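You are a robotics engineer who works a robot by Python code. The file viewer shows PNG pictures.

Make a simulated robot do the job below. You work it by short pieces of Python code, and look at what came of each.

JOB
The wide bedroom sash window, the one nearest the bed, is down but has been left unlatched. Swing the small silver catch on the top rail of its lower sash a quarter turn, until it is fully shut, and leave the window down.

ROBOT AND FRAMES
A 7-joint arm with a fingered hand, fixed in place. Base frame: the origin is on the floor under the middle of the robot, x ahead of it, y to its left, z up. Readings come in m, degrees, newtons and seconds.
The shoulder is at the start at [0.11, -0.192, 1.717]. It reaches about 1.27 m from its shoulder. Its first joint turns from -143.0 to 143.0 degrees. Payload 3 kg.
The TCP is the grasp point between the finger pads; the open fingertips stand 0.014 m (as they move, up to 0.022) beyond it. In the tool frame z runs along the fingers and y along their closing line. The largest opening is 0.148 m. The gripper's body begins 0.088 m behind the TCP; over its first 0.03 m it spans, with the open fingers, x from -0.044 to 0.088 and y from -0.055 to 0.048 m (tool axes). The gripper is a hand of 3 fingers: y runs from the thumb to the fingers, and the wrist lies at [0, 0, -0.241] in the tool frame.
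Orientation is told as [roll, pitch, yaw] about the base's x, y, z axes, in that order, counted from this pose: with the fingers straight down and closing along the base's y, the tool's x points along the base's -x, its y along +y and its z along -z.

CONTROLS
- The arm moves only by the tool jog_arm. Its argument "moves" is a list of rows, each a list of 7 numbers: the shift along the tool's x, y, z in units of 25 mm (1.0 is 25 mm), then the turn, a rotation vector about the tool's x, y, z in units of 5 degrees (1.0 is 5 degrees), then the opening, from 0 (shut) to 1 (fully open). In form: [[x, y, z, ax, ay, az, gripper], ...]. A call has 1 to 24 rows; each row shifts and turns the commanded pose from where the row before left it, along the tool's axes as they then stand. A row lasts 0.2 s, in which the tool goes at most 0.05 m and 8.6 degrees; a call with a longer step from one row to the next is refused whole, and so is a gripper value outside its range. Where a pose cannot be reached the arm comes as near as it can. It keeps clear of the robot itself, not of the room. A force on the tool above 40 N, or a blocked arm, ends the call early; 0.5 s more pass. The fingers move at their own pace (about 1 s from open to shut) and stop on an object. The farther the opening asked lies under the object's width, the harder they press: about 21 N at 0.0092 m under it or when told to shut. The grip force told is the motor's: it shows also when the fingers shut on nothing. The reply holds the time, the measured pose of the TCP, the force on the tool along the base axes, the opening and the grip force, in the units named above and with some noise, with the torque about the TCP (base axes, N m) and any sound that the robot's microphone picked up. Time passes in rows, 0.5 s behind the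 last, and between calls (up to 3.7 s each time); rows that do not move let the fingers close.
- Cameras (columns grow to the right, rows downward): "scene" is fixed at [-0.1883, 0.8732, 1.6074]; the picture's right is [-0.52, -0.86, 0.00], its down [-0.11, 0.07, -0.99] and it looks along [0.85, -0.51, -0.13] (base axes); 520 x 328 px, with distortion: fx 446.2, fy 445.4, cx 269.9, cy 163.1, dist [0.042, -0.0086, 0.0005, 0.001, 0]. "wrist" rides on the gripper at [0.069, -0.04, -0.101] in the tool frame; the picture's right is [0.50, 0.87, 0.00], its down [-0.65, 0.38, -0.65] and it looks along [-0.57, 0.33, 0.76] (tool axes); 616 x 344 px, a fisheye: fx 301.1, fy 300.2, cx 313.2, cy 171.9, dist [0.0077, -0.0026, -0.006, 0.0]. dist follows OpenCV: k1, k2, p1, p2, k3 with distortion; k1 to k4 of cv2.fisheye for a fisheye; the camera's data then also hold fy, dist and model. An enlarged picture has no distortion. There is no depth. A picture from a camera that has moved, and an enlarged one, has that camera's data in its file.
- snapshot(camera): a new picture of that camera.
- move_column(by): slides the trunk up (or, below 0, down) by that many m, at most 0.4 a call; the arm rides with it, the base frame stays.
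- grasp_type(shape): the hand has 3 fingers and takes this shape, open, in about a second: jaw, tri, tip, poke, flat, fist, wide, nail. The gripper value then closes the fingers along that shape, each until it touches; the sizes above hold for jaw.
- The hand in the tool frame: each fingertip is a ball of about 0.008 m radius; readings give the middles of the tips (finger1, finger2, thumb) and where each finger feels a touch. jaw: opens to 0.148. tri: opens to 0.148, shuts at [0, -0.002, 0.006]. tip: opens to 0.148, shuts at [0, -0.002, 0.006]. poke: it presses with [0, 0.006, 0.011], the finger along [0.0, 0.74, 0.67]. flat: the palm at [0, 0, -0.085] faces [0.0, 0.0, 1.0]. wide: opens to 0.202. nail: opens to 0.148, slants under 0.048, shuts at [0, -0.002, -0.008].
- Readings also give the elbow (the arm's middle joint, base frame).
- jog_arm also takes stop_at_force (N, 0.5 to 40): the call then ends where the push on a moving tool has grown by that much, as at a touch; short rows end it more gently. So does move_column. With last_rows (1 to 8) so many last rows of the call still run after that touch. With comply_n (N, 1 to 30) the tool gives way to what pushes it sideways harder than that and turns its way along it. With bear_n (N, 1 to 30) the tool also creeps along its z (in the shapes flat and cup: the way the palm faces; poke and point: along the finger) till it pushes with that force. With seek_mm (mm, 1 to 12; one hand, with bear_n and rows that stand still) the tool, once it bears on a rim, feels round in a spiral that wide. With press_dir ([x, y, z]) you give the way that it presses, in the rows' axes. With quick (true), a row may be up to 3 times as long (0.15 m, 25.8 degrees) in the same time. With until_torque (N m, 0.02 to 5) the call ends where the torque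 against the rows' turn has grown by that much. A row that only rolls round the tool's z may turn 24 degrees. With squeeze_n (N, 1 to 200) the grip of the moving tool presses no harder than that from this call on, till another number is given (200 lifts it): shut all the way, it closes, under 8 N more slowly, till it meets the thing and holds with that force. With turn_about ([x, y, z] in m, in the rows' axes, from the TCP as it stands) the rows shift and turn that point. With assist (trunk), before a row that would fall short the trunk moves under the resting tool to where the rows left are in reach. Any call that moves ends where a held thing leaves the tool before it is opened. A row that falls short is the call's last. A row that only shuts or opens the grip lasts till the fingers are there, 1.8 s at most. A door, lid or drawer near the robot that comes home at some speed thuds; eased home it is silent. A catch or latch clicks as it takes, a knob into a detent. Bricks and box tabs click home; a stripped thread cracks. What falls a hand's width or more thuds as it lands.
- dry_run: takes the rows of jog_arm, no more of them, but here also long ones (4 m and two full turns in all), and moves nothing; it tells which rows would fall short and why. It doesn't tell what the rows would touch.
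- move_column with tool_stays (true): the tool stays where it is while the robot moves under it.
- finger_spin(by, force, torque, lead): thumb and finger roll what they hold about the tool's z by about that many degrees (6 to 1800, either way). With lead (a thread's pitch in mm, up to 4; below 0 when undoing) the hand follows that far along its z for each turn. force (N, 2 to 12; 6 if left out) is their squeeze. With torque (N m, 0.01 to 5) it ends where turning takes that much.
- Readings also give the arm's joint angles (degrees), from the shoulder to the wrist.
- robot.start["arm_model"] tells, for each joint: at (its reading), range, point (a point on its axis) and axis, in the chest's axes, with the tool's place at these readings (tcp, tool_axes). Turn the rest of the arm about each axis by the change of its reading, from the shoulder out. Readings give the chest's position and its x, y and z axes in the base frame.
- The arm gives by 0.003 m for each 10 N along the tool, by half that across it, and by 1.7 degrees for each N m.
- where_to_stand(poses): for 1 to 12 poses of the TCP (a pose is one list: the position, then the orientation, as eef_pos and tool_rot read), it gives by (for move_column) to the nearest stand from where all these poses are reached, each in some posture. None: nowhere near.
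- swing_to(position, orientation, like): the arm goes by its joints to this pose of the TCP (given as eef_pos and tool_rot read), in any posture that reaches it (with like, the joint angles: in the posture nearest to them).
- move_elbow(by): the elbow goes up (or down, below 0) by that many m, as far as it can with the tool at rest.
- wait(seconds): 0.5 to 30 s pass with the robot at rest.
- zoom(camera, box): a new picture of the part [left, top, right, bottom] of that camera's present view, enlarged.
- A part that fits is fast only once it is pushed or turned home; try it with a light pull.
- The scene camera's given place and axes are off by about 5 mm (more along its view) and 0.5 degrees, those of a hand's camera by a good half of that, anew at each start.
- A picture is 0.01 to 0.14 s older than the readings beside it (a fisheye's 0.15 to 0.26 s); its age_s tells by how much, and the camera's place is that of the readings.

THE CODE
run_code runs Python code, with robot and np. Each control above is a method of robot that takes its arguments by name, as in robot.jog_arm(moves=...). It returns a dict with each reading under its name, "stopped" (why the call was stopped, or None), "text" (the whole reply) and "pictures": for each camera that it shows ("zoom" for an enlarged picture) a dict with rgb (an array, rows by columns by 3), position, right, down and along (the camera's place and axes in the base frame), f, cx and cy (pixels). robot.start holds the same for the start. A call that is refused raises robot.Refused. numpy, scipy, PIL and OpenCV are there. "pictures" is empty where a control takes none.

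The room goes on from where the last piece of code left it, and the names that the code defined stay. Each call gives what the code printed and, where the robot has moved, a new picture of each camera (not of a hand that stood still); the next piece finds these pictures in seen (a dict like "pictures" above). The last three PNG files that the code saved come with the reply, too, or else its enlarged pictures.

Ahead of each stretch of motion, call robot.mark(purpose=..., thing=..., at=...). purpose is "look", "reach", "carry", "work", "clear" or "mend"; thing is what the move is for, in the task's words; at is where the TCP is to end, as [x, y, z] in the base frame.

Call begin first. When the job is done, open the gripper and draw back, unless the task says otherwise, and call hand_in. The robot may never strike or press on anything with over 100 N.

Request:
begin()

```text
The code runs in /workdir/runs/start0.
t: 0.0
eef_pos: [0.7374, 0.0984, 1.1367]
tool_rot: [0.0, 0.2, 0.1]
wrist_force: [-0.5, 0.2, 0.1]
ft_torque: [-0.02, 0.0, -0.01]
finger_gap: 0.1479
gripper_force: 0.0
shape: jaw
fingertips: [[0.0709, 0.0411, 0.0072], [-0.0713, 0.0416, 0.0055], [0.0002, -0.0827, 0.0064]]
joint angles: [14.5, 14.2, -34.7, 15.3, -51.2, -39.4, -73.9]
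elbow: [0.4854, 0.0229, 1.3871]
trunk travel left (down, up): [-0.835, 0.055]
chest position: [0.003, -0.0013, 1.6317]
chest axes: [[1.0, 0.0, -0.0017], [0.0, 1.0, 0.0005], [0.0017, -0.0005, 1.0]]
at 0 s; pictures: scene, wrist
```

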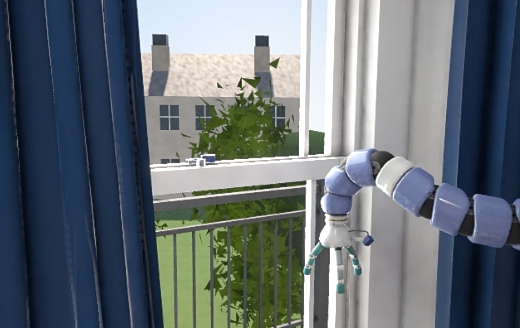

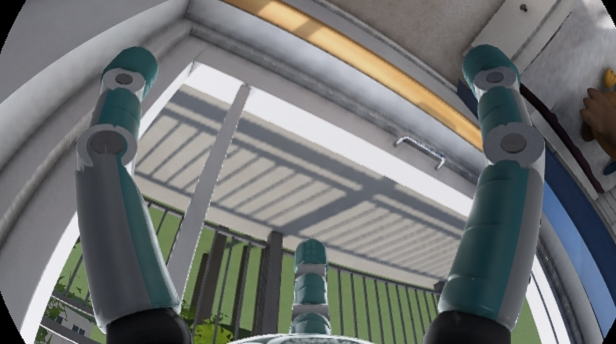

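```python
import numpy as np
from PIL import Image
print(robot.start.keys())
print(robot.start['arm_model'])
for k,v in robot.start['pictures'].items():
    print(k,{a:b for a,b in v.items() if a!='rgb'})
r=robot.zoom(camera='scene',box=[170,135,240,180])
print({a:b for a,b in r['pictures']['zoom'].items() if a!='rgb'}, r['pictures']['zoom']['rgb'].shape)
Z1=r['pictures']['zoom']
Image.fromarray(Z1['rgb']).save('z1.png')
r=robot.zoom(camera='scene',box=[130,80,390,244])
Z2=r['pictures']['zoom']
Image.fromarray(Z2['rgb']).save('z2.png')
```

```text
dict_keys(['stopped', 'text', 't', 'eef_pos', 'tool_rot', 'wrist_force', 'ft_torque', 'finger_gap', 'gripper_force', 'shape', 'fingertips', 'joint angles', 'elbow', 'trunk travel left (down, up)', 'chest position', 'chest axes', 'pictures', 'arm_model'])
{'at': [14.52, 14.24, -34.71, 15.33, -51.24, -39.36, -73.89], 'range': [[-141.0, 141.0], [-24.0, 37.0], [-36.0, 36.0], [-17.0, 37.0], [-164.0, 164.0], [-39.0, 39.0], [-172.0, 172.0]], 'point': [[0.107, -0.1911, 0.0854], [0.1631, -0.2056, -0.1465], [0.2699, -0.1865, -0.2528], [0.4847, 0.0286, -0.2443], [0.552, 0.0481, -0.2067], [0.733, 0.1003, -0.2515], [0.7331, 0.1003, -0.3115]], 'axis': [[0.0017, -0.0005, -1.0], [-0.752, -2.9042, 0.0003], [-1.4198, 0.3675, -1.3598], [2.1121, -1.9999, -2.7458], [0.8465, 0.2452, 0.4726], [0.8326, -2.8821, 0.0038], [0.0026, -0.0006, -1.0]], 'slides': [False, False, False, False, False, False, False], 'tcp': [0.7336, 0.1002, -0.4922], 'tool_axes': [[-1.0, 0.0, -0.0026], [0.0, 1.0, -0.0006], [0.0026, -0.0006, -1.0]]}
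scene {'position': array([-0.1883,  0.8732,  1.6074]), 'right': array([-0.5181, -0.8553,  0.    ]), 'down': array([-0.1075,  0.0651, -0.9921]), 'along': array([ 0.8485, -0.514 , -0.1257]), 'f': 446.2, 'cx': 269.9, 'cy': 163.1, 'fy': 445.4, 'dist': array([ 0.042 , -0.0086,  0.0005,  0.001 ,  0.    ]), 'model': 'radial', 'age_s': 0.02}
wrist {'position': array([0.6687, 0.0602, 1.239 ]), 'right': array([-0.5005,  0.8657,  0.0018]), 'down': array([0.6557, 0.3777, 0.6538]), 'along': array([ 0.5654,  0.3284, -0.7567]), 'f': 301.1, 'cx': 313.2, 'cy': 171.9, 'fy': 300.2, 'dist': array([ 0.0077, -0.0026, -0.006 ,  0.    ]), 'model': 'fisheye', 'age_s': 0.156}
{'position': array([-0.1883,  0.8732,  1.6074]), 'right': array([-0.5181, -0.8553,  0.    ]), 'down': array([-0.1075,  0.0651, -0.9921]), 'along': array([ 0.8485, -0.514 , -0.1257]), 'f': 3243.6, 'cx': 731.1, 'cy': 204.5, 'age_s': 0.02} (327, 520, 3)
at 0 s; pictures: z1.png, z2.png
```

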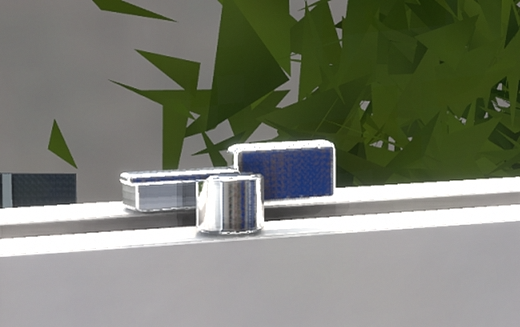

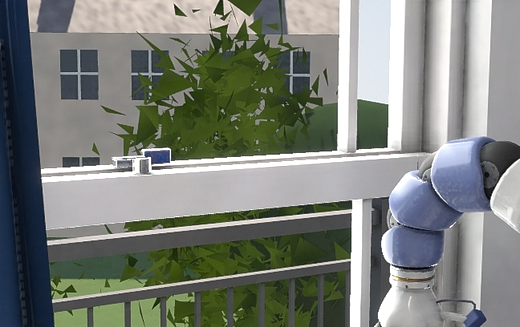

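```python
r=robot.zoom(camera='scene',box=[180,148,222,174])
Z3=r['pictures']['zoom']
Image.fromarray(Z3['rgb']).resize((1040,int(Z3['rgb'].shape[0]*2)),Image.LANCZOS).save('z3.png')
print({a:b for a,b in Z3.items() if a!='rgb'}, Z3['rgb'].shape)
S0=robot.start['pictures']['scene'];W0=robot.start['pictures']['wrist']
Image.fromarray(S0['rgb']).resize((1560,984),Image.LANCZOS).save('s0.png')
Image.fromarray(W0['rgb']).resize((1540,860),Image.LANCZOS).save('w0.png')
```

```text
{'position': array([-0.1883,  0.8732,  1.6074]), 'right': array([-0.5181, -0.8553,  0.    ]), 'down': array([-0.1075,  0.0651, -0.9921]), 'along': array([ 0.8485, -0.514 , -0.1257]), 'f': 5527.5, 'cx': 1112.7, 'cy': 189.8, 'age_s': 0.02} (327, 520, 3)
at 0 s; pictures: z3.png, s0.png, w0.png
```

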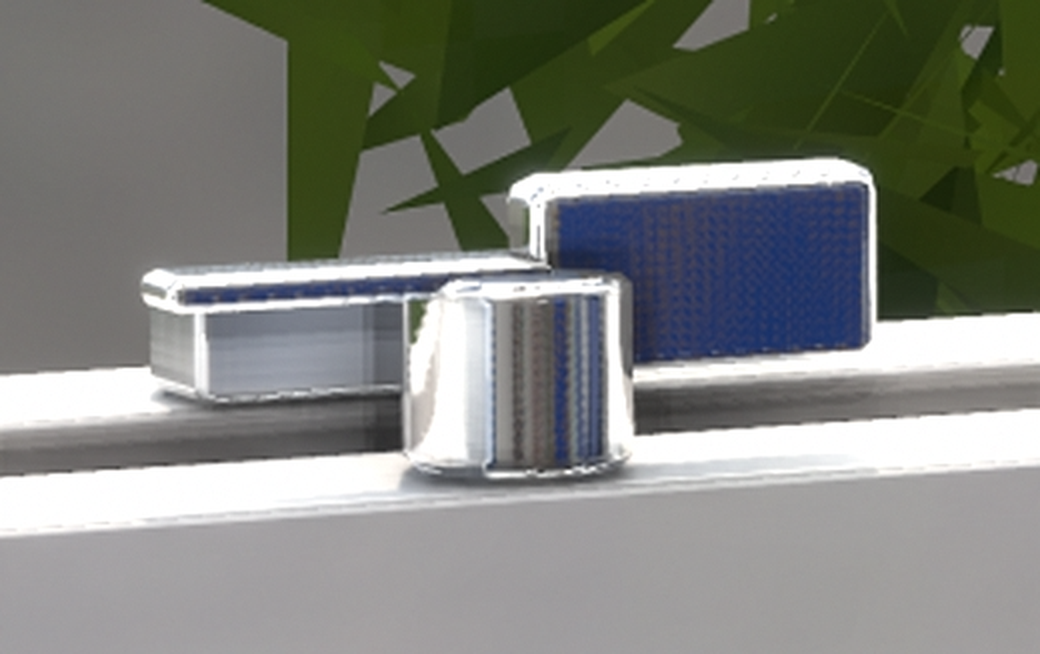

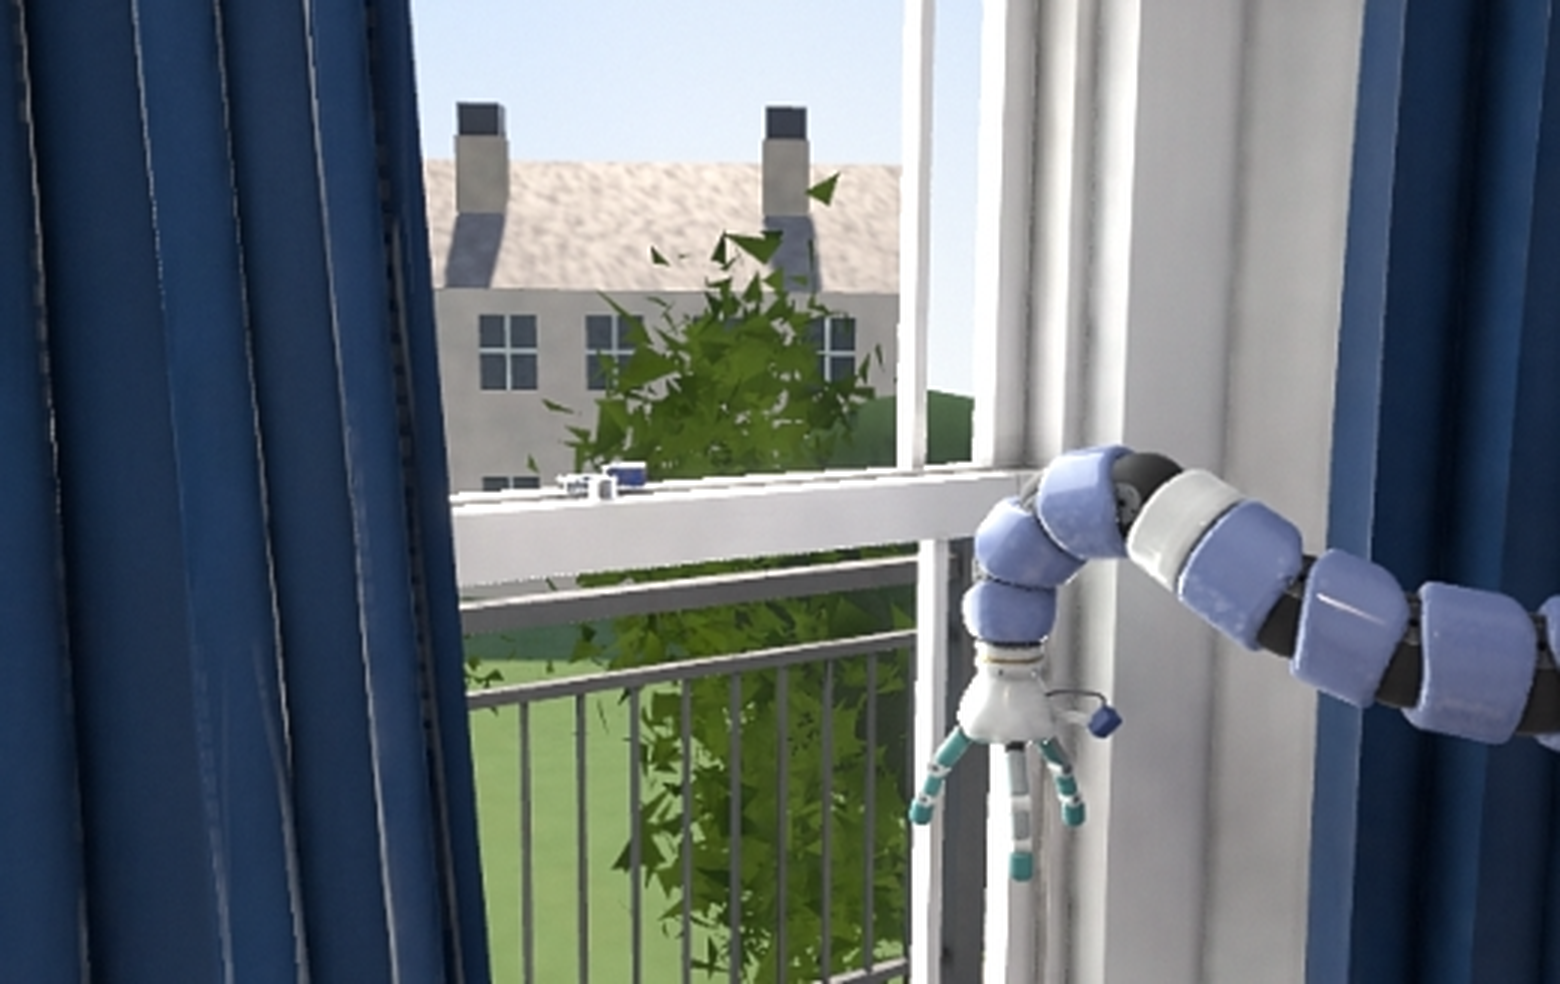

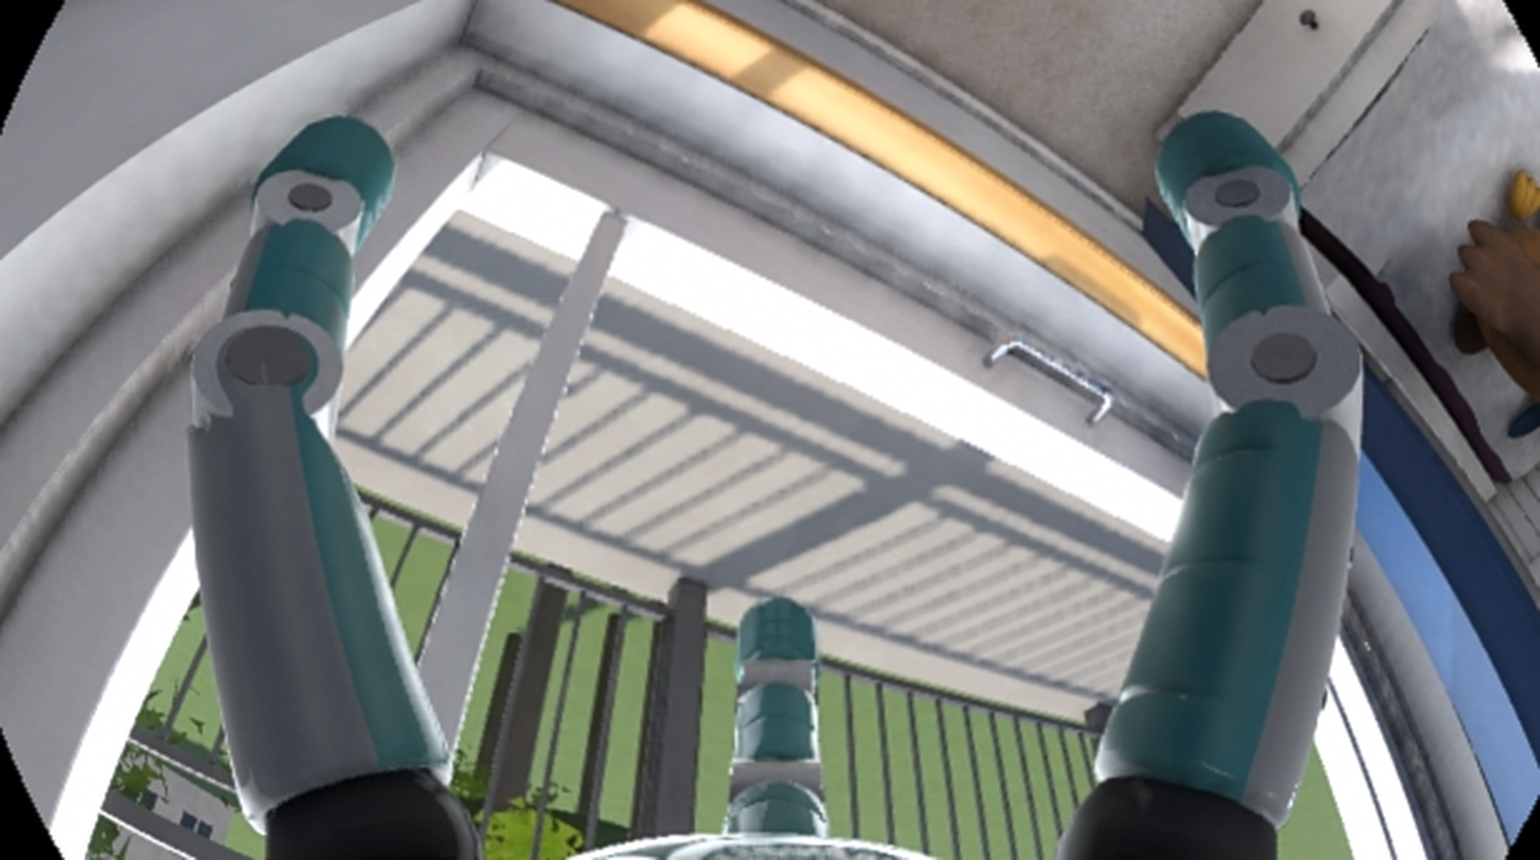

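```python
import cv2
from scipy.spatial.transform import Rotation as Rot
def ray(P,u,v):
    if P.get('model')=='fisheye':
        K=np.array([[P['f'],0,P['cx']],[0,P['fy'],P['cy']],[0,0,1.]])
        a=(u-P['cx'])/P['f'];b=(v-P['cy'])/P['fy'];td=np.hypot(a,b);th=td;k=P['dist']
        for i in range(20):
            th=td/(1+k[0]*th**2+k[1]*th**4+k[2]*th**6+k[3]*th**8)
        d=np.array([a/td*np.sin(th),b/td*np.sin(th),np.cos(th)])
    elif P.get('model')=='radial':
        K=np.array([[P['f'],0,P['cx']],[0,P['fy'],P['cy']],[0,0,1.]])
        p=cv2.undistortPoints(np.array([[[u,v]]],float),K,np.array(P['dist']))[0,0]
        d=np.array([p[0],p[1],1])
    else:
        d=np.array([(u-P['cx'])/P['f'],(v-P['cy'])/P.get('fy',P['f']),1])
    w=d[0]*P['right']+d[1]*P['down']+d[2]*P['along']
    return np.array(P['position']),w/np.linalg.norm(w)
def proj(P,X):
    d=np.array(X)-P['position'];c=np.array([d@P['right'],d@P['down'],d@P['along']])
    if P.get('model')=='fisheye':
        rr=np.hypot(c[0],c[1]);th=np.arctan2(rr,c[2]);k=P['dist']
        td=th*(1+k[0]*th**2+k[1]*th**4+k[2]*th**6+k[3]*th**8)
        return np.array([P['cx']+P['f']*td*c[0]/rr,P['cy']+P['fy']*td*c[1]/rr])
    a,b=c[0]/c[2],c[1]/c[2]
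    if P.get('model')=='radial':
        k=P['dist'];r2=a*a+b*b;s=1+k[0]*r2+k[1]*r2*r2
        a,b=a*s+2*k[2]*a*b+k[3]*(r2+2*a*a),b*s+k[2]*(r2+2*b*b)+2*k[3]*a*b
    return np.array([P['cx']+P['f']*a,P['cy']+P.get('fy',P['f'])*b])
def hit(P,u,v,ax,val):
    o,d=ray(P,u,v);return o+d*(val-o[ax])/d[ax]
def tri(rays):
    A=np.zeros((3,3));b=np.zeros(3)
    for o,d in rays:
        M=np.eye(3)-np.outer(d,d);A+=M;b+=M@o
    X=np.linalg.solve(A,b)
    return X,[np.linalg.norm(np.cross(X-o,d)) for o,d in rays]
def vline(r1,r2):
    (o1,d1),(o2,d2)=r1,r2
    t=np.linalg.solve(np.array([d1[:2],-d2[:2]]).T,(o2-o1)[:2]);return o1+t[0]*d1,o2+t[1]*d2
def px(u,v,s): return ((u+.5)/s-.5,(v+.5)/s-.5)
for sp in [(937,600),(932,900)]:
  for wp in [(612,218),(545,400),(490,540),(440,690)]:
    print(sp,wp,vline(ray(S0,*px(*sp,3)),ray(W0,*px(*wp,2.5))))
for X in [0.9,0.95,1.0,1.05]:
    print(X,'hub base',hit(Z3,*px(520,462,2),0,X),'handle',hit(W0,*px(990,362,2.5),0,X),hit(W0,*px(1094,420,2.5),0,X))
    print('  rail top edge',hit(S0,*px(452,507,3),0,X),hit(S0,*px(1020,475,3),0,X))
    print('  bottom rail',hit(W0,*px(490,155,2.5),0,X),hit(W0,*px(800,315,2.5),0,X),hit(W0,*px(1170,495,2.5),0,X))
print(proj(S0,[0.7374,0.0984,1.1367])*3)
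```

```text
(937, 600) (612, 218) (array([0.89652084, 0.06488875, 1.32336407]), array([0.89652084, 0.06488875, 0.79762051]))
(937, 600) (545, 400) (array([0.89075223, 0.069187  , 1.32487445]), array([0.89075223, 0.069187  , 0.99079085]))
(937, 600) (490, 540) (array([0.89299314, 0.06751728, 1.32428772]), array([0.89299314, 0.06751728, 1.07059395]))
(937, 600) (440, 690) (array([0.89407887, 0.06670829, 1.32400344]), array([0.89407887, 0.06670829, 1.13355501]))
(932, 900) (612, 218) (array([0.89986205, 0.06495752, 1.00116194]), array([0.89986205, 0.06495752, 0.79114726]))
(932, 900) (545, 400) (array([0.89399127, 0.0693181 , 1.00443268]), array([0.89399127, 0.0693181 , 0.98717027]))
(932, 900) (490, 540) (array([0.89627176, 0.06762424, 1.00316217]), array([0.89627176, 0.06762424, 1.06813226]))
(932, 900) (440, 690) (array([0.89737671, 0.06680352, 1.00254657]), array([0.89737671, 0.06680352, 1.13201209]))
0.9 hub base [0.9        0.42559045 1.45130889] handle [0.9        0.40236328 0.71790507] [0.9        0.54098776 0.71375205]
  rail top edge [0.9        0.55908959 1.4549979 ] [ 0.9        -0.04444394  1.44554685]
  bottom rail [ 0.9        -0.02886835  0.77981735] [0.9        0.20764836 0.80067332] [0.9        0.63133537 0.77392042]
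0.95 hub base [0.95       0.40502583 1.44413756] handle [0.95       0.47632853 0.60526026] [0.95       0.64491939 0.60020948]
  rail top edge [0.95       0.54465835 1.44799606] [ 0.95       -0.08660345  1.4381108 ]
  bottom rail [ 0.95       -0.04812221  0.68055608] [0.95       0.2395222  0.70592047] [0.95       0.7547974  0.67338441]
1.0 hub base [1.         0.3844612  1.43696623] handle [1.         0.55029379 0.49261544] [1.         0.74885103 0.48666691]
  rail top edge [1.         0.5302271  1.44099422] [ 1.         -0.12876296  1.43067474]
  bottom rail [ 1.         -0.06737607  0.58129481] [1.         0.27139603 0.61116762] [1.         0.87825943 0.5728484 ]
1.05 hub base [1.05       0.36389658 1.42979491] handle [1.05       0.62425905 0.37997062] [1.05       0.85278267 0.37312433]
  rail top edge [1.05       0.51579586 1.43399237] [ 1.05       -0.17092247  1.42323869]
  bottom rail [ 1.05       -0.08662993  0.48203354] [1.05       0.30326987 0.51641477] [1.05       1.00172147 0.47231239]
[1007.81301364  831.60081275]
at 0 s; pictures: none, as the robot has not moved
```

```python
AM=robot.start['arm_model']
q0=np.array(robot.start['joint angles'])
CH=np.array(robot.start['chest position']);CA=np.array(robot.start['chest axes'])
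RG=np.array(AM['range'])
def fk(q,ch=CH,pts=False):
    R=np.eye(3);t=np.zeros(3);P=[]
    for i in range(7):
        a=np.array(AM['axis'][i]);p=np.array(AM['point'][i])
        P.append(ch+CA.T@(R@p+t))
        Ri=Rot.from_rotvec(a*np.radians(q[i]-AM['at'][i])).as_matrix()
        t=R@(p-Ri@p)+t;R=R@Ri
    pos=ch+CA.T@(R@np.array(AM['tcp'])+t);Rt=CA.T@R@np.array(AM['tool_axes']).T
    return (pos,Rt,np.array(P)) if pts else (pos,Rt)
R0=np.diag([-1.,1,-1])
def rpy2R(r): return Rot.from_euler('xyz',r,degrees=True).as_matrix()@R0
def R2rpy(R): return Rot.from_matrix(R@R0.T).as_euler('xyz',degrees=True)
print(fk(q0,pts=True))
print(rpy2R(robot.start['tool_rot']))
Rn=rpy2R(robot.start['tool_rot']);pn=np.array(robot.start['eef_pos'])
for t in robot.start['fingertips']:
    print(proj(S0,pn+Rn@np.array(t))*3+1, proj(W0,pn+Rn@np.array(t))*2.5+.75)
def pokeR(az,el):
    # tool z points along azimuth az, el degrees under the horizontal; thumb on top
    a=np.radians(az);e=np.radians(el);h=np.array([np.cos(a),np.sin(a),0]);ez=np.array([0,0,1.])
    z=np.cos(e)*h-np.sin(e)*ez;y=-np.sin(e)*h-np.cos(e)*ez
    return np.array([np.cross(y,z),y,z]).T
def rows_to(p0,Ra,p1,Rb,n,g):
    rows=[];R=Ra.copy();dv=Rot.from_matrix(Ra.T@Rb).as_rotvec()/n
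    for i in range(n):
        rows.append(list(R.T@(p1-p0)/n/0.025)+list(np.degrees(dv)/5)+[g]);R=R@Rot.from_rotvec(dv).as_matrix()
    return rows
for az in [0,20,40]:
  for el in [42,55]:
    Rb=pokeR(az,el);p1=np.array([0.82,0.36,1.54])
    print(az,el,R2rpy(Rb).round(1),np.degrees(Rot.from_matrix(Rn.T@Rb).magnitude()))
    print(robot.dry_run(moves=rows_to(pn,Rn,p1,Rb,20,1))['text'])
```

```text
(array([0.73409561, 0.09954825, 1.13687129]), array([[-9.99992937e-01, -2.06010488e-03, -4.42025157e-03],
       [-2.05364970e-03,  9.99997770e-01, -9.20375267e-04],
       [ 4.42213477e-03, -9.11278060e-04, -9.99994937e-01]]), array([[ 0.11014518, -0.1924427 ,  1.71682255],
       [ 0.16585597, -0.2068073 ,  1.48481993],
       [ 0.27225247, -0.18756107,  1.37814204],
       [ 0.48705958,  0.02755659,  1.38599448],
       [ 0.55451043,  0.0471734 ,  1.42326214],
       [ 0.73518547,  0.09972541,  1.37756991],
       [ 0.73486419,  0.09970608,  1.31757059]]))
[[-9.99992385e-01 -1.74532837e-03 -3.49064610e-03]
 [-1.74531773e-03  9.99998477e-01 -6.09233293e-06]
 [ 3.49065142e-03  0.00000000e+00 -9.99993908e-01]]
[1024.74191208  876.4934001 ] [1201.14684892  172.82907634]
[926.49861729 822.51189125] [779.71228131 631.36874342]
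[1076.30603154  822.32549054] [346.26849344 174.52076755]
0 42 [-48.   0.  90.] 99.51333665916664
every row is in reach
fingertips at the last pose, as now bent (base frame): [[0.795, 0.29, 1.507], [0.796, 0.432, 1.507], [0.878, 0.36, 1.599]]
0 55 [-35.   0.  90.] 95.15440511248413
would fall short: row 3 (row 3: joint 3, 6 at its end (1 is at the shoulder); short by 0.012 m and 2.0 degrees; another posture of the arm reaches the last pose; with assist the robot looks for a place from which the rows are in reach)
fingertips at the last pose, as now bent (base frame): [[0.787, 0.29, 1.513], [0.788, 0.432, 1.513], [0.888, 0.361, 1.584]]
20 42 [-48.   0. 110.] 116.79016009415359
every row is in reach
fingertips at the last pose, as now bent (base frame): [[0.821, 0.286, 1.507], [0.772, 0.42, 1.507], [0.874, 0.381, 1.599]]
20 55 [-35.   0. 110.] 113.6386952222811
every row is in reach
fingertips at the last pose, as now bent (base frame): [[0.814, 0.284, 1.513], [0.765, 0.417, 1.513], [0.884, 0.385, 1.584]]
40 42 [-48.   0. 130.] 134.56849463484957
every row is in reach
fingertips at the last pose, as now bent (base frame): [[0.846, 0.292, 1.507], [0.755, 0.401, 1.507], [0.864, 0.399, 1.599]]
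40 55 [-35.   0. 130.] 132.42617828233236
every row is in reach
fingertips at the last pose, as now bent (base frame): [[0.84, 0.287, 1.513], [0.749, 0.396, 1.513], [0.872, 0.406, 1.584]]
at 0 s; pictures: scene, wrist
```

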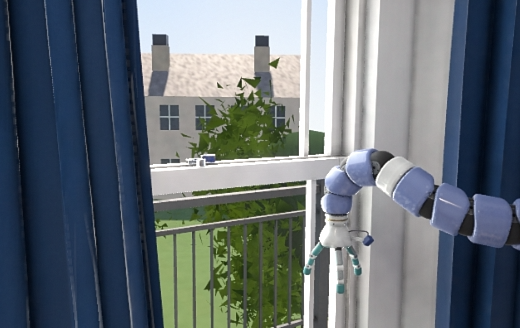

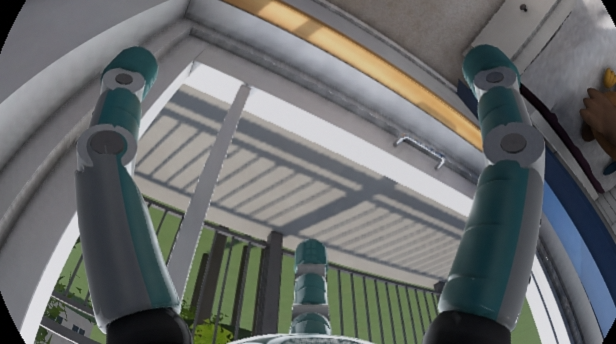

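```python
robot.mark(purpose='reach',thing='silver catch on the lower sash',at=[0.84,0.39,1.53])
r=robot.grasp_type(shape='poke')
print(r['text'])
last=r
```

```text
t: 1.6
eef_pos: [0.7379, 0.0984, 1.137]
tool_rot: [0.1, 0.2, 0.1]
wrist_force: [-0.5, -0.3, 0.0]
ft_torque: [-0.05, -0.02, 0.02]
finger_gap: 0.0003
gripper_force: 0.1
shape: poke
fingertips: [[0.0155, 0.0091, -0.0305], [-0.0162, 0.0091, -0.0308], [0.0006, 0.0051, 0.0048]]
joint angles: [14.6, 14.3, -34.7, 15.3, -51.0, -39.4, -73.8]
elbow: [0.4898, 0.0243, 1.3876]
trunk travel left (down, up): [-0.835, 0.055]
chest position: [0.003, -0.0013, 1.6317]
chest axes: [[1.0, 0.0, -0.0017], [0.0, 1.0, 0.0005], [0.0017, -0.0005, 1.0]]
at 2 s; pictures: scene, wrist
```

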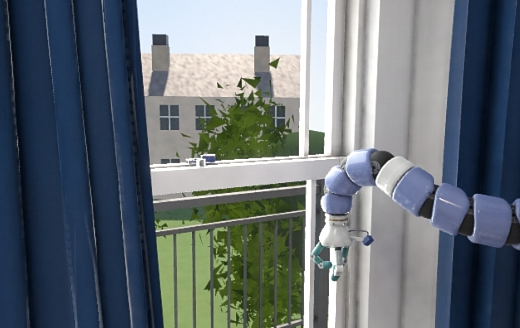

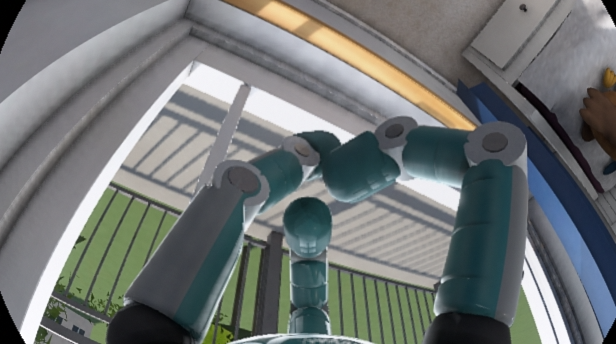

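```python
from scipy.spatial.transform import Slerp
def pose(r): return np.array(r['eef_pos']),rpy2R(r['tool_rot'])
def rows_from(p,R,poses,g=1.0):
    rows=[]
    for p1,R1 in poses:
        rows.append([float(x) for x in list(R.T@(p1-p)/0.025)+list(np.degrees(Rot.from_matrix(R.T@R1).as_rotvec())/5)]+[g]);p,R=p1,R1
    return rows
def bez(P,s):
    P=[np.array(x,float) for x in P]
    while len(P)>1: P=[a+(b-a)*s for a,b in zip(P[:-1],P[1:])]
    return P[0]
def ease(n,k=3):
    w=np.array([min(1,(i+1)/(k+.5),(n-i)/(k+.5)) for i in range(n)]);return np.cumsum(w)/w.sum()
def path(P,Ra,Rb,n,k=3):
    ss=np.linspace(0,1,400);pts=np.array([bez(P,s) for s in ss]);L=np.r_[0,np.cumsum(np.linalg.norm(np.diff(pts,axis=0),axis=1))]
    sl=Slerp([0,1],Rot.from_matrix([Ra,Rb]))
    return [(bez(P,np.interp(e*L[-1],L,ss)),sl(min(e,1)).as_matrix()) for e in ease(n,k)]
pc,Rc=pose(last)
for az,el in [(15,58),(20,58),(25,58),(10,58),(20,62)]:
    Rb=pokeR(az,el);p1=np.array([0.895,0.41,1.47])-0.095*Rb[:,2]
    PP=path([pc,[0.74,0.22,1.36],[0.75,0.35,1.56],p1],Rc,Rb,20)
    rows=rows_from(pc,Rc,PP)
    a=np.array(rows);print(az,el,p1.round(3),np.linalg.norm(a[:,:3],axis=1).max()*.025,np.linalg.norm(a[:,3:6],axis=1).max()*5)
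    ext=[(np.array([0.905,0.40,1.468]),Rb),(np.array([0.86,0.40,1.468]),Rb),(np.array([0.86,0.43,1.468]),Rb),(np.array([0.93,0.43,1.468]),Rb)]
    print(robot.dry_run(moves=rows_from(pc,Rc,PP+ext))['text'])
```

```text
15 58 [0.846 0.397 1.551] 0.031488895166309865 6.216782699126934
would fall short: row 3, 4, 5, 6, 7, 8, 9, 10, 11, 12, 13, 14, 15, 16, 21, 24 (row 3: joint 3, 6 at its end (1 is at the shoulder); short by 0.027 m and 5.0 degrees; no clear posture reaches the last pose from here; it does with the tool turned by [4.0, -14.0, 0.0] degrees about the base axes; with assist the robot looks for a place from which the rows are in reach)
fingertips at the last pose, as now bent (base frame): [[0.908, 0.409, 1.491], [0.9, 0.44, 1.491], [0.926, 0.431, 1.462]]
20 58 [0.848 0.393 1.551] 0.03139111729917207 6.486974383789096
would fall short: row 3, 4, 5, 6, 7, 8, 9, 10, 11, 12, 13, 14, 15, 16, 21, 24 (row 3: joint 3, 6 at its end (1 is at the shoulder); short by 0.027 m and 6.0 degrees; no clear posture reaches the last pose from here; it does with the tool turned by [5.0, -14.0, 0.0] degrees about the base axes; with assist the robot looks for a place from which the rows are in reach)
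fingertips at the last pose, as now bent (base frame): [[0.911, 0.408, 1.49], [0.9, 0.439, 1.49], [0.926, 0.431, 1.462]]
25 58 [0.849 0.389 1.551] 0.031313330574683045 6.758076910065702
would fall short: row 3, 4, 5, 6, 7, 8, 9, 10, 11, 12, 13, 14, 15, 16, 24 (row 3: joint 3, 6 at its end (1 is at the shoulder); short by 0.026 m and 6.0 degrees; no clear posture reaches the last pose from here; it does with the tool turned by [6.0, -14.0, 0.0] degrees about the base axes; with assist the robot looks for a place from which the rows are in reach)
fingertips at the last pose, as now bent (base frame): [[0.912, 0.407, 1.49], [0.899, 0.436, 1.49], [0.926, 0.431, 1.462]]
10 58 [0.845 0.401 1.551] 0.03160571612740943 5.947643801304191
would fall short: row 3, 4, 5, 6, 7, 8, 9, 10, 11, 12, 13, 14, 15, 16, 21, 23, 24 (row 3: joint 3, 6 at its end (1 is at the shoulder); short by 0.027 m and 5.0 degrees; no clear posture reaches the last pose from here; it does with the tool turned by [3.0, -15.0, 0.0] degrees about the base axes; with assist the robot looks for a place from which the rows are in reach)
fingertips at the last pose, as now bent (base frame): [[0.906, 0.411, 1.49], [0.901, 0.443, 1.49], [0.926, 0.431, 1.462]]
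20 62 [0.853 0.395 1.554] 0.03171269603739513 6.445481669319017
would fall short: row 3, 4, 5, 6, 7, 8, 9, 10, 11, 12, 13, 14, 15, 16, 20, 21, 23, 24 (row 3: joint 3, 6 at its end (1 is at the shoulder); short by 0.027 m and 5.0 degrees; no clear posture reaches the last pose from here; it does with the tool turned by [5.0, -14.0, 0.0] degrees about the base axes; with assist the robot looks for a place from which the rows are in reach)
fingertips at the last pose, as now bent (base frame): [[0.912, 0.409, 1.492], [0.901, 0.439, 1.492], [0.926, 0.43, 1.462]]
at 2 s; pictures: scene, wrist
```

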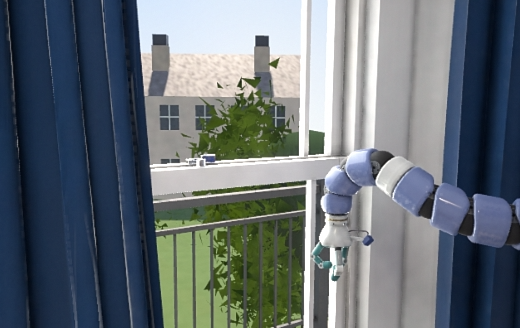

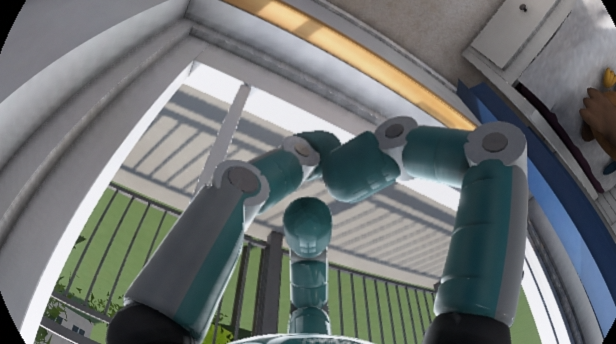

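```python
from scipy.optimize import least_squares
mid=RG.mean(1);half=(RG[:,1]-RG[:,0])/2
def ik(p,R,qi,dz=0,w=0.002):
    ch=CH+np.array([0,0,dz])
    def f(q):
        a,B=fk(q,ch)
        return np.r_[(a-p)*10,Rot.from_matrix(B@R.T).as_rotvec()*2,w*((q-mid)/half)**3*5]
    s=least_squares(f,np.clip(qi,RG[:,0]+.01,RG[:,1]-.01),bounds=(RG[:,0],RG[:,1]),x_scale=half,max_nfev=60)
    a,B=fk(s.x,ch)
    return s.x,np.linalg.norm(a-p),np.degrees(Rot.from_matrix(B@R.T).magnitude())
np.set_printoptions(precision=3,suppress=True,linewidth=160)
for dz in [0,0.05]:
  for az in [0,20,40,60]:
    for el in [35,45,55,65]:
        q,e,er=ik(np.array([0.91,0.40,1.465]),pokeR(az,el),np.array([-10,20,-20,10,-40,-30,-120]),dz)
        print(dz,az,el,q.round(0),round(e,4),round(er,1))
```

```text
0 0 35 [ -32.   27.   -9.   10.  -36.  -23. -142.] 0.0534 13.6
0 0 45 [ -31.   28.   -9.   11.  -28.  -25. -145.] 0.0618 16.5
0 0 55 [ -29.   28.   -8.   11.  -22.  -27. -146.] 0.0717 20.1
0 0 65 [ -28.   28.   -8.   11.  -15.  -29. -146.] 0.0826 24.1
0 20 35 [ -29.   27.   -8.   11.  -19.  -22. -162.] 0.0352 7.7
0 20 45 [ -28.   28.   -7.   11.  -15.  -24. -164.] 0.0482 11.8
0 20 55 [ -27.   28.   -7.   11.  -11.  -26. -165.] 0.062 16.5
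0 20 65 [ -26.   28.   -7.   11.   -8.  -28. -165.] 0.0761 21.6
0 40 35 [ -17.   28.  -13.   10.  -10.  -20. -172.] 0.0319 9.3
0 40 45 [ -19.   28.  -12.   10.   -8.  -23. -172.] 0.0457 13.3
0 40 55 [ -19.   29.  -11.   10.   -7.  -26. -172.] 0.0602 17.9
0 40 65 [ -20.   29.  -10.   11.   -5.  -28. -172.] 0.0751 23.0
0 60 35 [  -6.   29.  -21.    7.  -11.  -17. -172.] 0.0454 23.3
0 60 45 [  -8.   29.  -19.    8.  -10.  -20. -172.] 0.0554 26.2
0 60 55 [ -10.   29.  -18.    8.   -9.  -23. -172.] 0.0672 29.6
0 60 65 [ -12.   29.  -17.    9.   -8.  -26. -172.] 0.0801 33.5
0.05 0 35 [ -33.   26.   -9.   10.  -37.  -22. -140.] 0.0518 12.8
0.05 0 45 [ -31.   27.   -8.   11.  -29.  -24. -143.] 0.0595 15.5
0.05 0 55 [ -29.   27.   -8.   11.  -22.  -26. -145.] 0.069 18.8
0.05 0 65 [ -28.   27.   -8.   11.  -16.  -28. -146.] 0.0796 22.8
0.05 20 35 [ -29.   26.   -8.   11.  -20.  -21. -161.] 0.0328 6.9
0.05 20 45 [ -28.   27.   -7.   11.  -16.  -24. -163.] 0.0454 10.7
0.05 20 55 [ -27.   27.   -7.   11.  -12.  -26. -164.] 0.0589 15.2
0.05 20 65 [ -26.   27.   -7.   11.   -8.  -28. -165.] 0.0729 20.3
0.05 40 35 [ -17.   27.  -13.    9.  -12.  -19. -172.] 0.0296 8.6
0.05 40 45 [ -19.   27.  -12.   10.  -10.  -22. -172.] 0.043 12.4
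0.05 40 55 [ -20.   27.  -11.   10.   -8.  -25. -172.] 0.0573 16.9
0.05 40 65 [ -20.   28.  -11.   10.   -7.  -27. -172.] 0.0719 21.8
0.05 60 35 [  -6.   28.  -21.    6.  -15.  -15. -172.] 0.0444 22.7
0.05 60 45 [  -8.   28.  -20.    7.  -14.  -19. -172.] 0.0537 25.5
0.05 60 55 [ -11.   28.  -18.    8.  -13.  -22. -172.] 0.0648 28.8
0.05 60 65 [ -12.   28.  -17.    8.  -12.  -24. -172.] 0.0773 32.6
at 2 s; pictures: none, as the robot has not moved
```

```python
import time
t0=time.time()
def P6(p,R): return [float(x) for x in list(p)+list(R2rpy(R))]
for az in [0,15,30,45]:
    for el in [40,48,55,62]:
        R=pokeR(az,el)
        out=[]
        for pts in ([[0.915,0.40,1.465],[0.915,0.40,1.50],[0.86,0.42,1.465]],[[0.93,0.42,1.465]]):
            r=robot.where_to_stand(poses=[P6(p,R) for p in pts])
            out.append(r['text'][:110].replace('\n',' '))
        print(az,el,out)
print(time.time()-t0)
```

```text
0 40 ['by: 0.0', 'by: None']
0 48 ['by: None', 'by: None']
0 55 ['by: None', 'by: None']
0 62 ['by: None', 'by: None']
15 40 ['by: 0.0', 'by: 0.0']
15 48 ['by: 0.0', 'by: None']
15 55 ['by: None', 'by: None']
15 62 ['by: None', 'by: None']
30 40 ['by: 0.0', 'by: 0.0']
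30 48 ['by: 0.0', 'by: 0.0']
30 55 ['by: 0.0', 'by: None']
30 62 ['by: None', 'by: None']
45 40 ['by: 0.0', 'by: 0.0']
45 48 ['by: 0.0', 'by: 0.0']
45 55 ['by: None', 'by: None']
45 62 ['by: None', 'by: None']
4.641095399856567
at 2 s; pictures: scene, wrist
```

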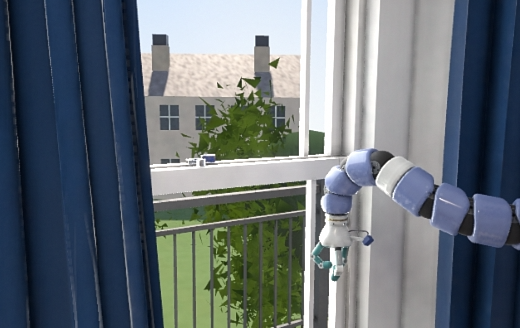

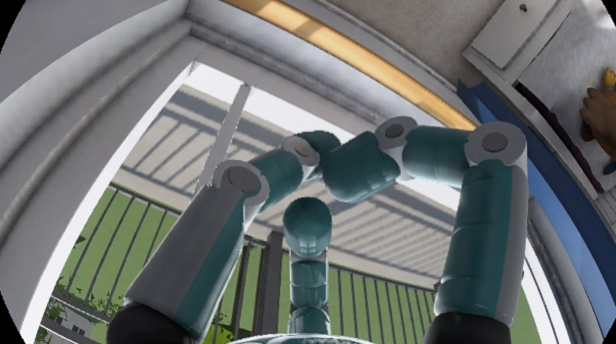

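```python
HP=np.array([[0,0.005,0.005],[0.06,0.035,-0.03],[-0.06,0.035,-0.03],[0,-0.04,-0.03],[0.069,-0.04,-0.101],[0.044,0.048,-0.1],[-0.044,0.048,-0.1],[0,-0.055,-0.1],[0,0,-0.241]])
Rb=pokeR(30,47);p1=np.array([0.895,0.41,1.47])-0.095*Rb[:,2]
for C in ([[0.77,0.19,1.27],[0.79,0.31,1.47]],[[0.77,0.20,1.25],[0.785,0.33,1.50]]):
    PP=path([pc]+C+[p1],Rc,Rb,20)
    rows=rows_from(pc,Rc,PP);a=np.array(rows)
    print(p1,np.linalg.norm(a[:,:3],axis=1).max()*.025,np.linalg.norm(a[:,3:6],axis=1).max()*5)
    print([(round(p[2],2),round((p+HP@R.T)[:,0].max()+0.012,3)) for p,R in PP])
    ext=[(np.array([0.91,0.40,1.50]),Rb),(np.array([0.91,0.40,1.465]),Rb),(np.array([0.86,0.42,1.465]),Rb),(np.array([0.93,0.42,1.465]),Rb)]
    print(robot.dry_run(moves=rows_from(pc,Rc,PP+ext))['text'])
```

```text
[0.839 0.378 1.539] 0.028789753499211382 7.1465529897023385
[(np.float64(1.14), np.float64(0.81)), (np.float64(1.16), np.float64(0.81)), (np.float64(1.18), np.float64(0.809)), (np.float64(1.2), np.float64(0.806)), (np.float64(1.22), np.float64(0.803)), (np.float64(1.25), np.float64(0.799)), (np.float64(1.27), np.float64(0.795)), (np.float64(1.3), np.float64(0.798)), (np.float64(1.32), np.float64(0.803)), (np.float64(1.34), np.float64(0.809)), (np.float64(1.37), np.float64(0.814)), (np.float64(1.39), np.float64(0.819)), (np.float64(1.41), np.float64(0.823)), (np.float64(1.44), np.float64(0.828)), (np.float64(1.46), np.float64(0.833)), (np.float64(1.48), np.float64(0.838)), (np.float64(1.5), np.float64(0.844)), (np.float64(1.52), np.float64(0.851)), (np.float64(1.53), np.float64(0.856)), (np.float64(1.54), np.float64(0.859))]
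every row is in reach
fingertips at the last pose, as now bent (base frame): [[0.912, 0.394, 1.482], [0.896, 0.422, 1.482], [0.928, 0.421, 1.459]]
[0.839 0.378 1.539] 0.028901546786920026 7.1465529897023385
[(np.float64(1.14), np.float64(0.81)), (np.float64(1.16), np.float64(0.81)), (np.float64(1.17), np.float64(0.809)), (np.float64(1.2), np.float64(0.806)), (np.float64(1.22), np.float64(0.803)), (np.float64(1.24), np.float64(0.798)), (np.float64(1.27), np.float64(0.793)), (np.float64(1.29), np.float64(0.796)), (np.float64(1.32), np.float64(0.801)), (np.float64(1.34), np.float64(0.806)), (np.float64(1.36), np.float64(0.81)), (np.float64(1.39), np.float64(0.815)), (np.float64(1.41), np.float64(0.819)), (np.float64(1.44), np.float64(0.823)), (np.float64(1.46), np.float64(0.828)), (np.float64(1.48), np.float64(0.833)), (np.float64(1.51), np.float64(0.84)), (np.float64(1.52), np.float64(0.847)), (np.float64(1.54), np.float64(0.854)), (np.float64(1.54), np.float64(0.859))]
every row is in reach
fingertips at the last pose, as now bent (base frame): [[0.911, 0.394, 1.483], [0.896, 0.421, 1.482], [0.927, 0.421, 1.459]]
at 2 s; pictures: scene, wrist
```

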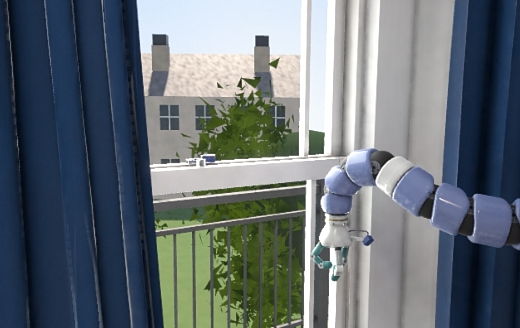

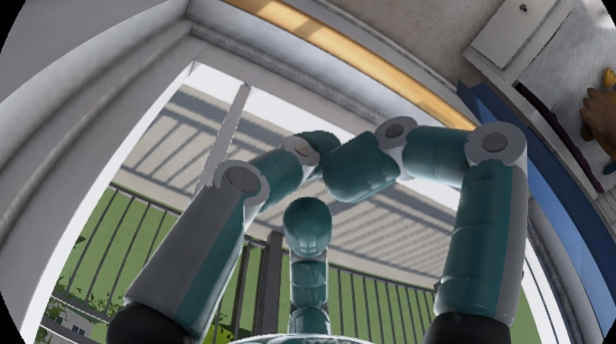

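```python
robot.mark(purpose='reach',thing='silver catch on the lower sash',at=[float(x) for x in p1])
r=robot.jog_arm(moves=rows);last=r
print(r['text']);print(r['stopped'])
cmd=(p1.copy(),Rb.copy())
```

```text
t: 6.9
eef_pos: [0.8364, 0.3808, 1.5402]
tool_rot: [-43.0, 0.2, 119.6]
wrist_force: [0.1, -0.2, 0.1]
ft_torque: [0.0, 0.02, 0.01]
finger_gap: 0.0003
gripper_force: 0.0
shape: poke
fingertips: [[0.0161, 0.0102, -0.033], [-0.0177, 0.01, -0.0323], [0.0002, -0.0001, 0.006]]
joint angles: [-1.6, 30.5, -28.0, 11.0, -18.0, -31.7, -159.9]
elbow: [0.5266, 0.1016, 1.6178]
joints allow a turn about the tool's z of: [340.0, -20.0]
trunk travel left (down, up): [-0.835, 0.055]
chest position: [0.0029, -0.0008, 1.6282]
chest axes: [[1.0, 0.0, -0.0019], [0.0, 1.0, 0.0], [0.0019, 0.0, 1.0]]
None
at 7 s; pictures: scene, wrist
```

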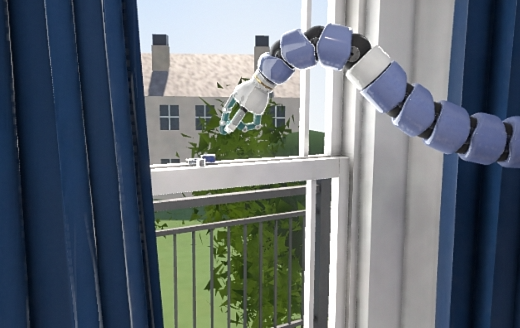

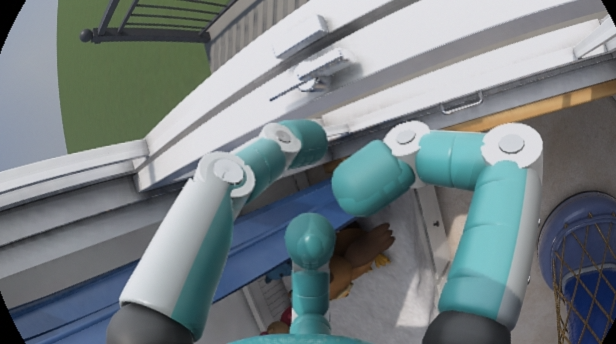

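```python
W1=seen['wrist'];S1=seen['scene']
r=robot.zoom(camera='wrist',box=[230,5,410,115]);Z4=r['pictures']['zoom']
print({a:b for a,b in Z4.items() if a!='rgb'}, Z4['rgb'].shape)
def save(P,name,s=2):
    im=Image.fromarray(P['rgb']);im.resize((im.width*s,im.height*s),Image.LANCZOS).save(name)
save(Z4,'z4.png')
r=robot.zoom(camera='scene',box=[170,90,290,180]);Z5=r['pictures']['zoom'];save(Z5,'z5.png')
print({a:b for a,b in Z5.items() if a!='rgb'}, Z5['rgb'].shape)
save(W1,'w1.png')
print({a:b for a,b in W1.items() if a!='rgb'})
```

```text
{'position': array([0.836, 0.304, 1.643]), 'right': array([-0.3  , -0.75 , -0.589]), 'down': array([-0.953,  0.211,  0.217]), 'along': array([-0.038,  0.626, -0.778]), 'f': 892.4, 'cx': 282.9, 'cy': 681.4, 'age_s': 0.164} (616, 616, 3)
{'position': array([-0.188,  0.873,  1.607]), 'right': array([-0.518, -0.855,  0.   ]), 'down': array([-0.107,  0.065, -0.992]), 'along': array([ 0.849, -0.514, -0.126]), 'f': 1621.8, 'cx': 404.7, 'cy': 265.9, 'age_s': 0.028} (327, 520, 3)
{'position': array([0.836, 0.304, 1.643]), 'right': array([-0.3  , -0.75 , -0.589]), 'down': array([-0.953,  0.211,  0.217]), 'along': array([-0.038,  0.626, -0.778]), 'f': 301.1, 'cx': 313.2, 'cy': 171.9, 'fy': 300.2, 'dist': array([ 0.008, -0.003, -0.006,  0.   ]), 'model': 'fisheye', 'age_s': 0.164}
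at 7 s; pictures: z4.png, z5.png, w1.png
```

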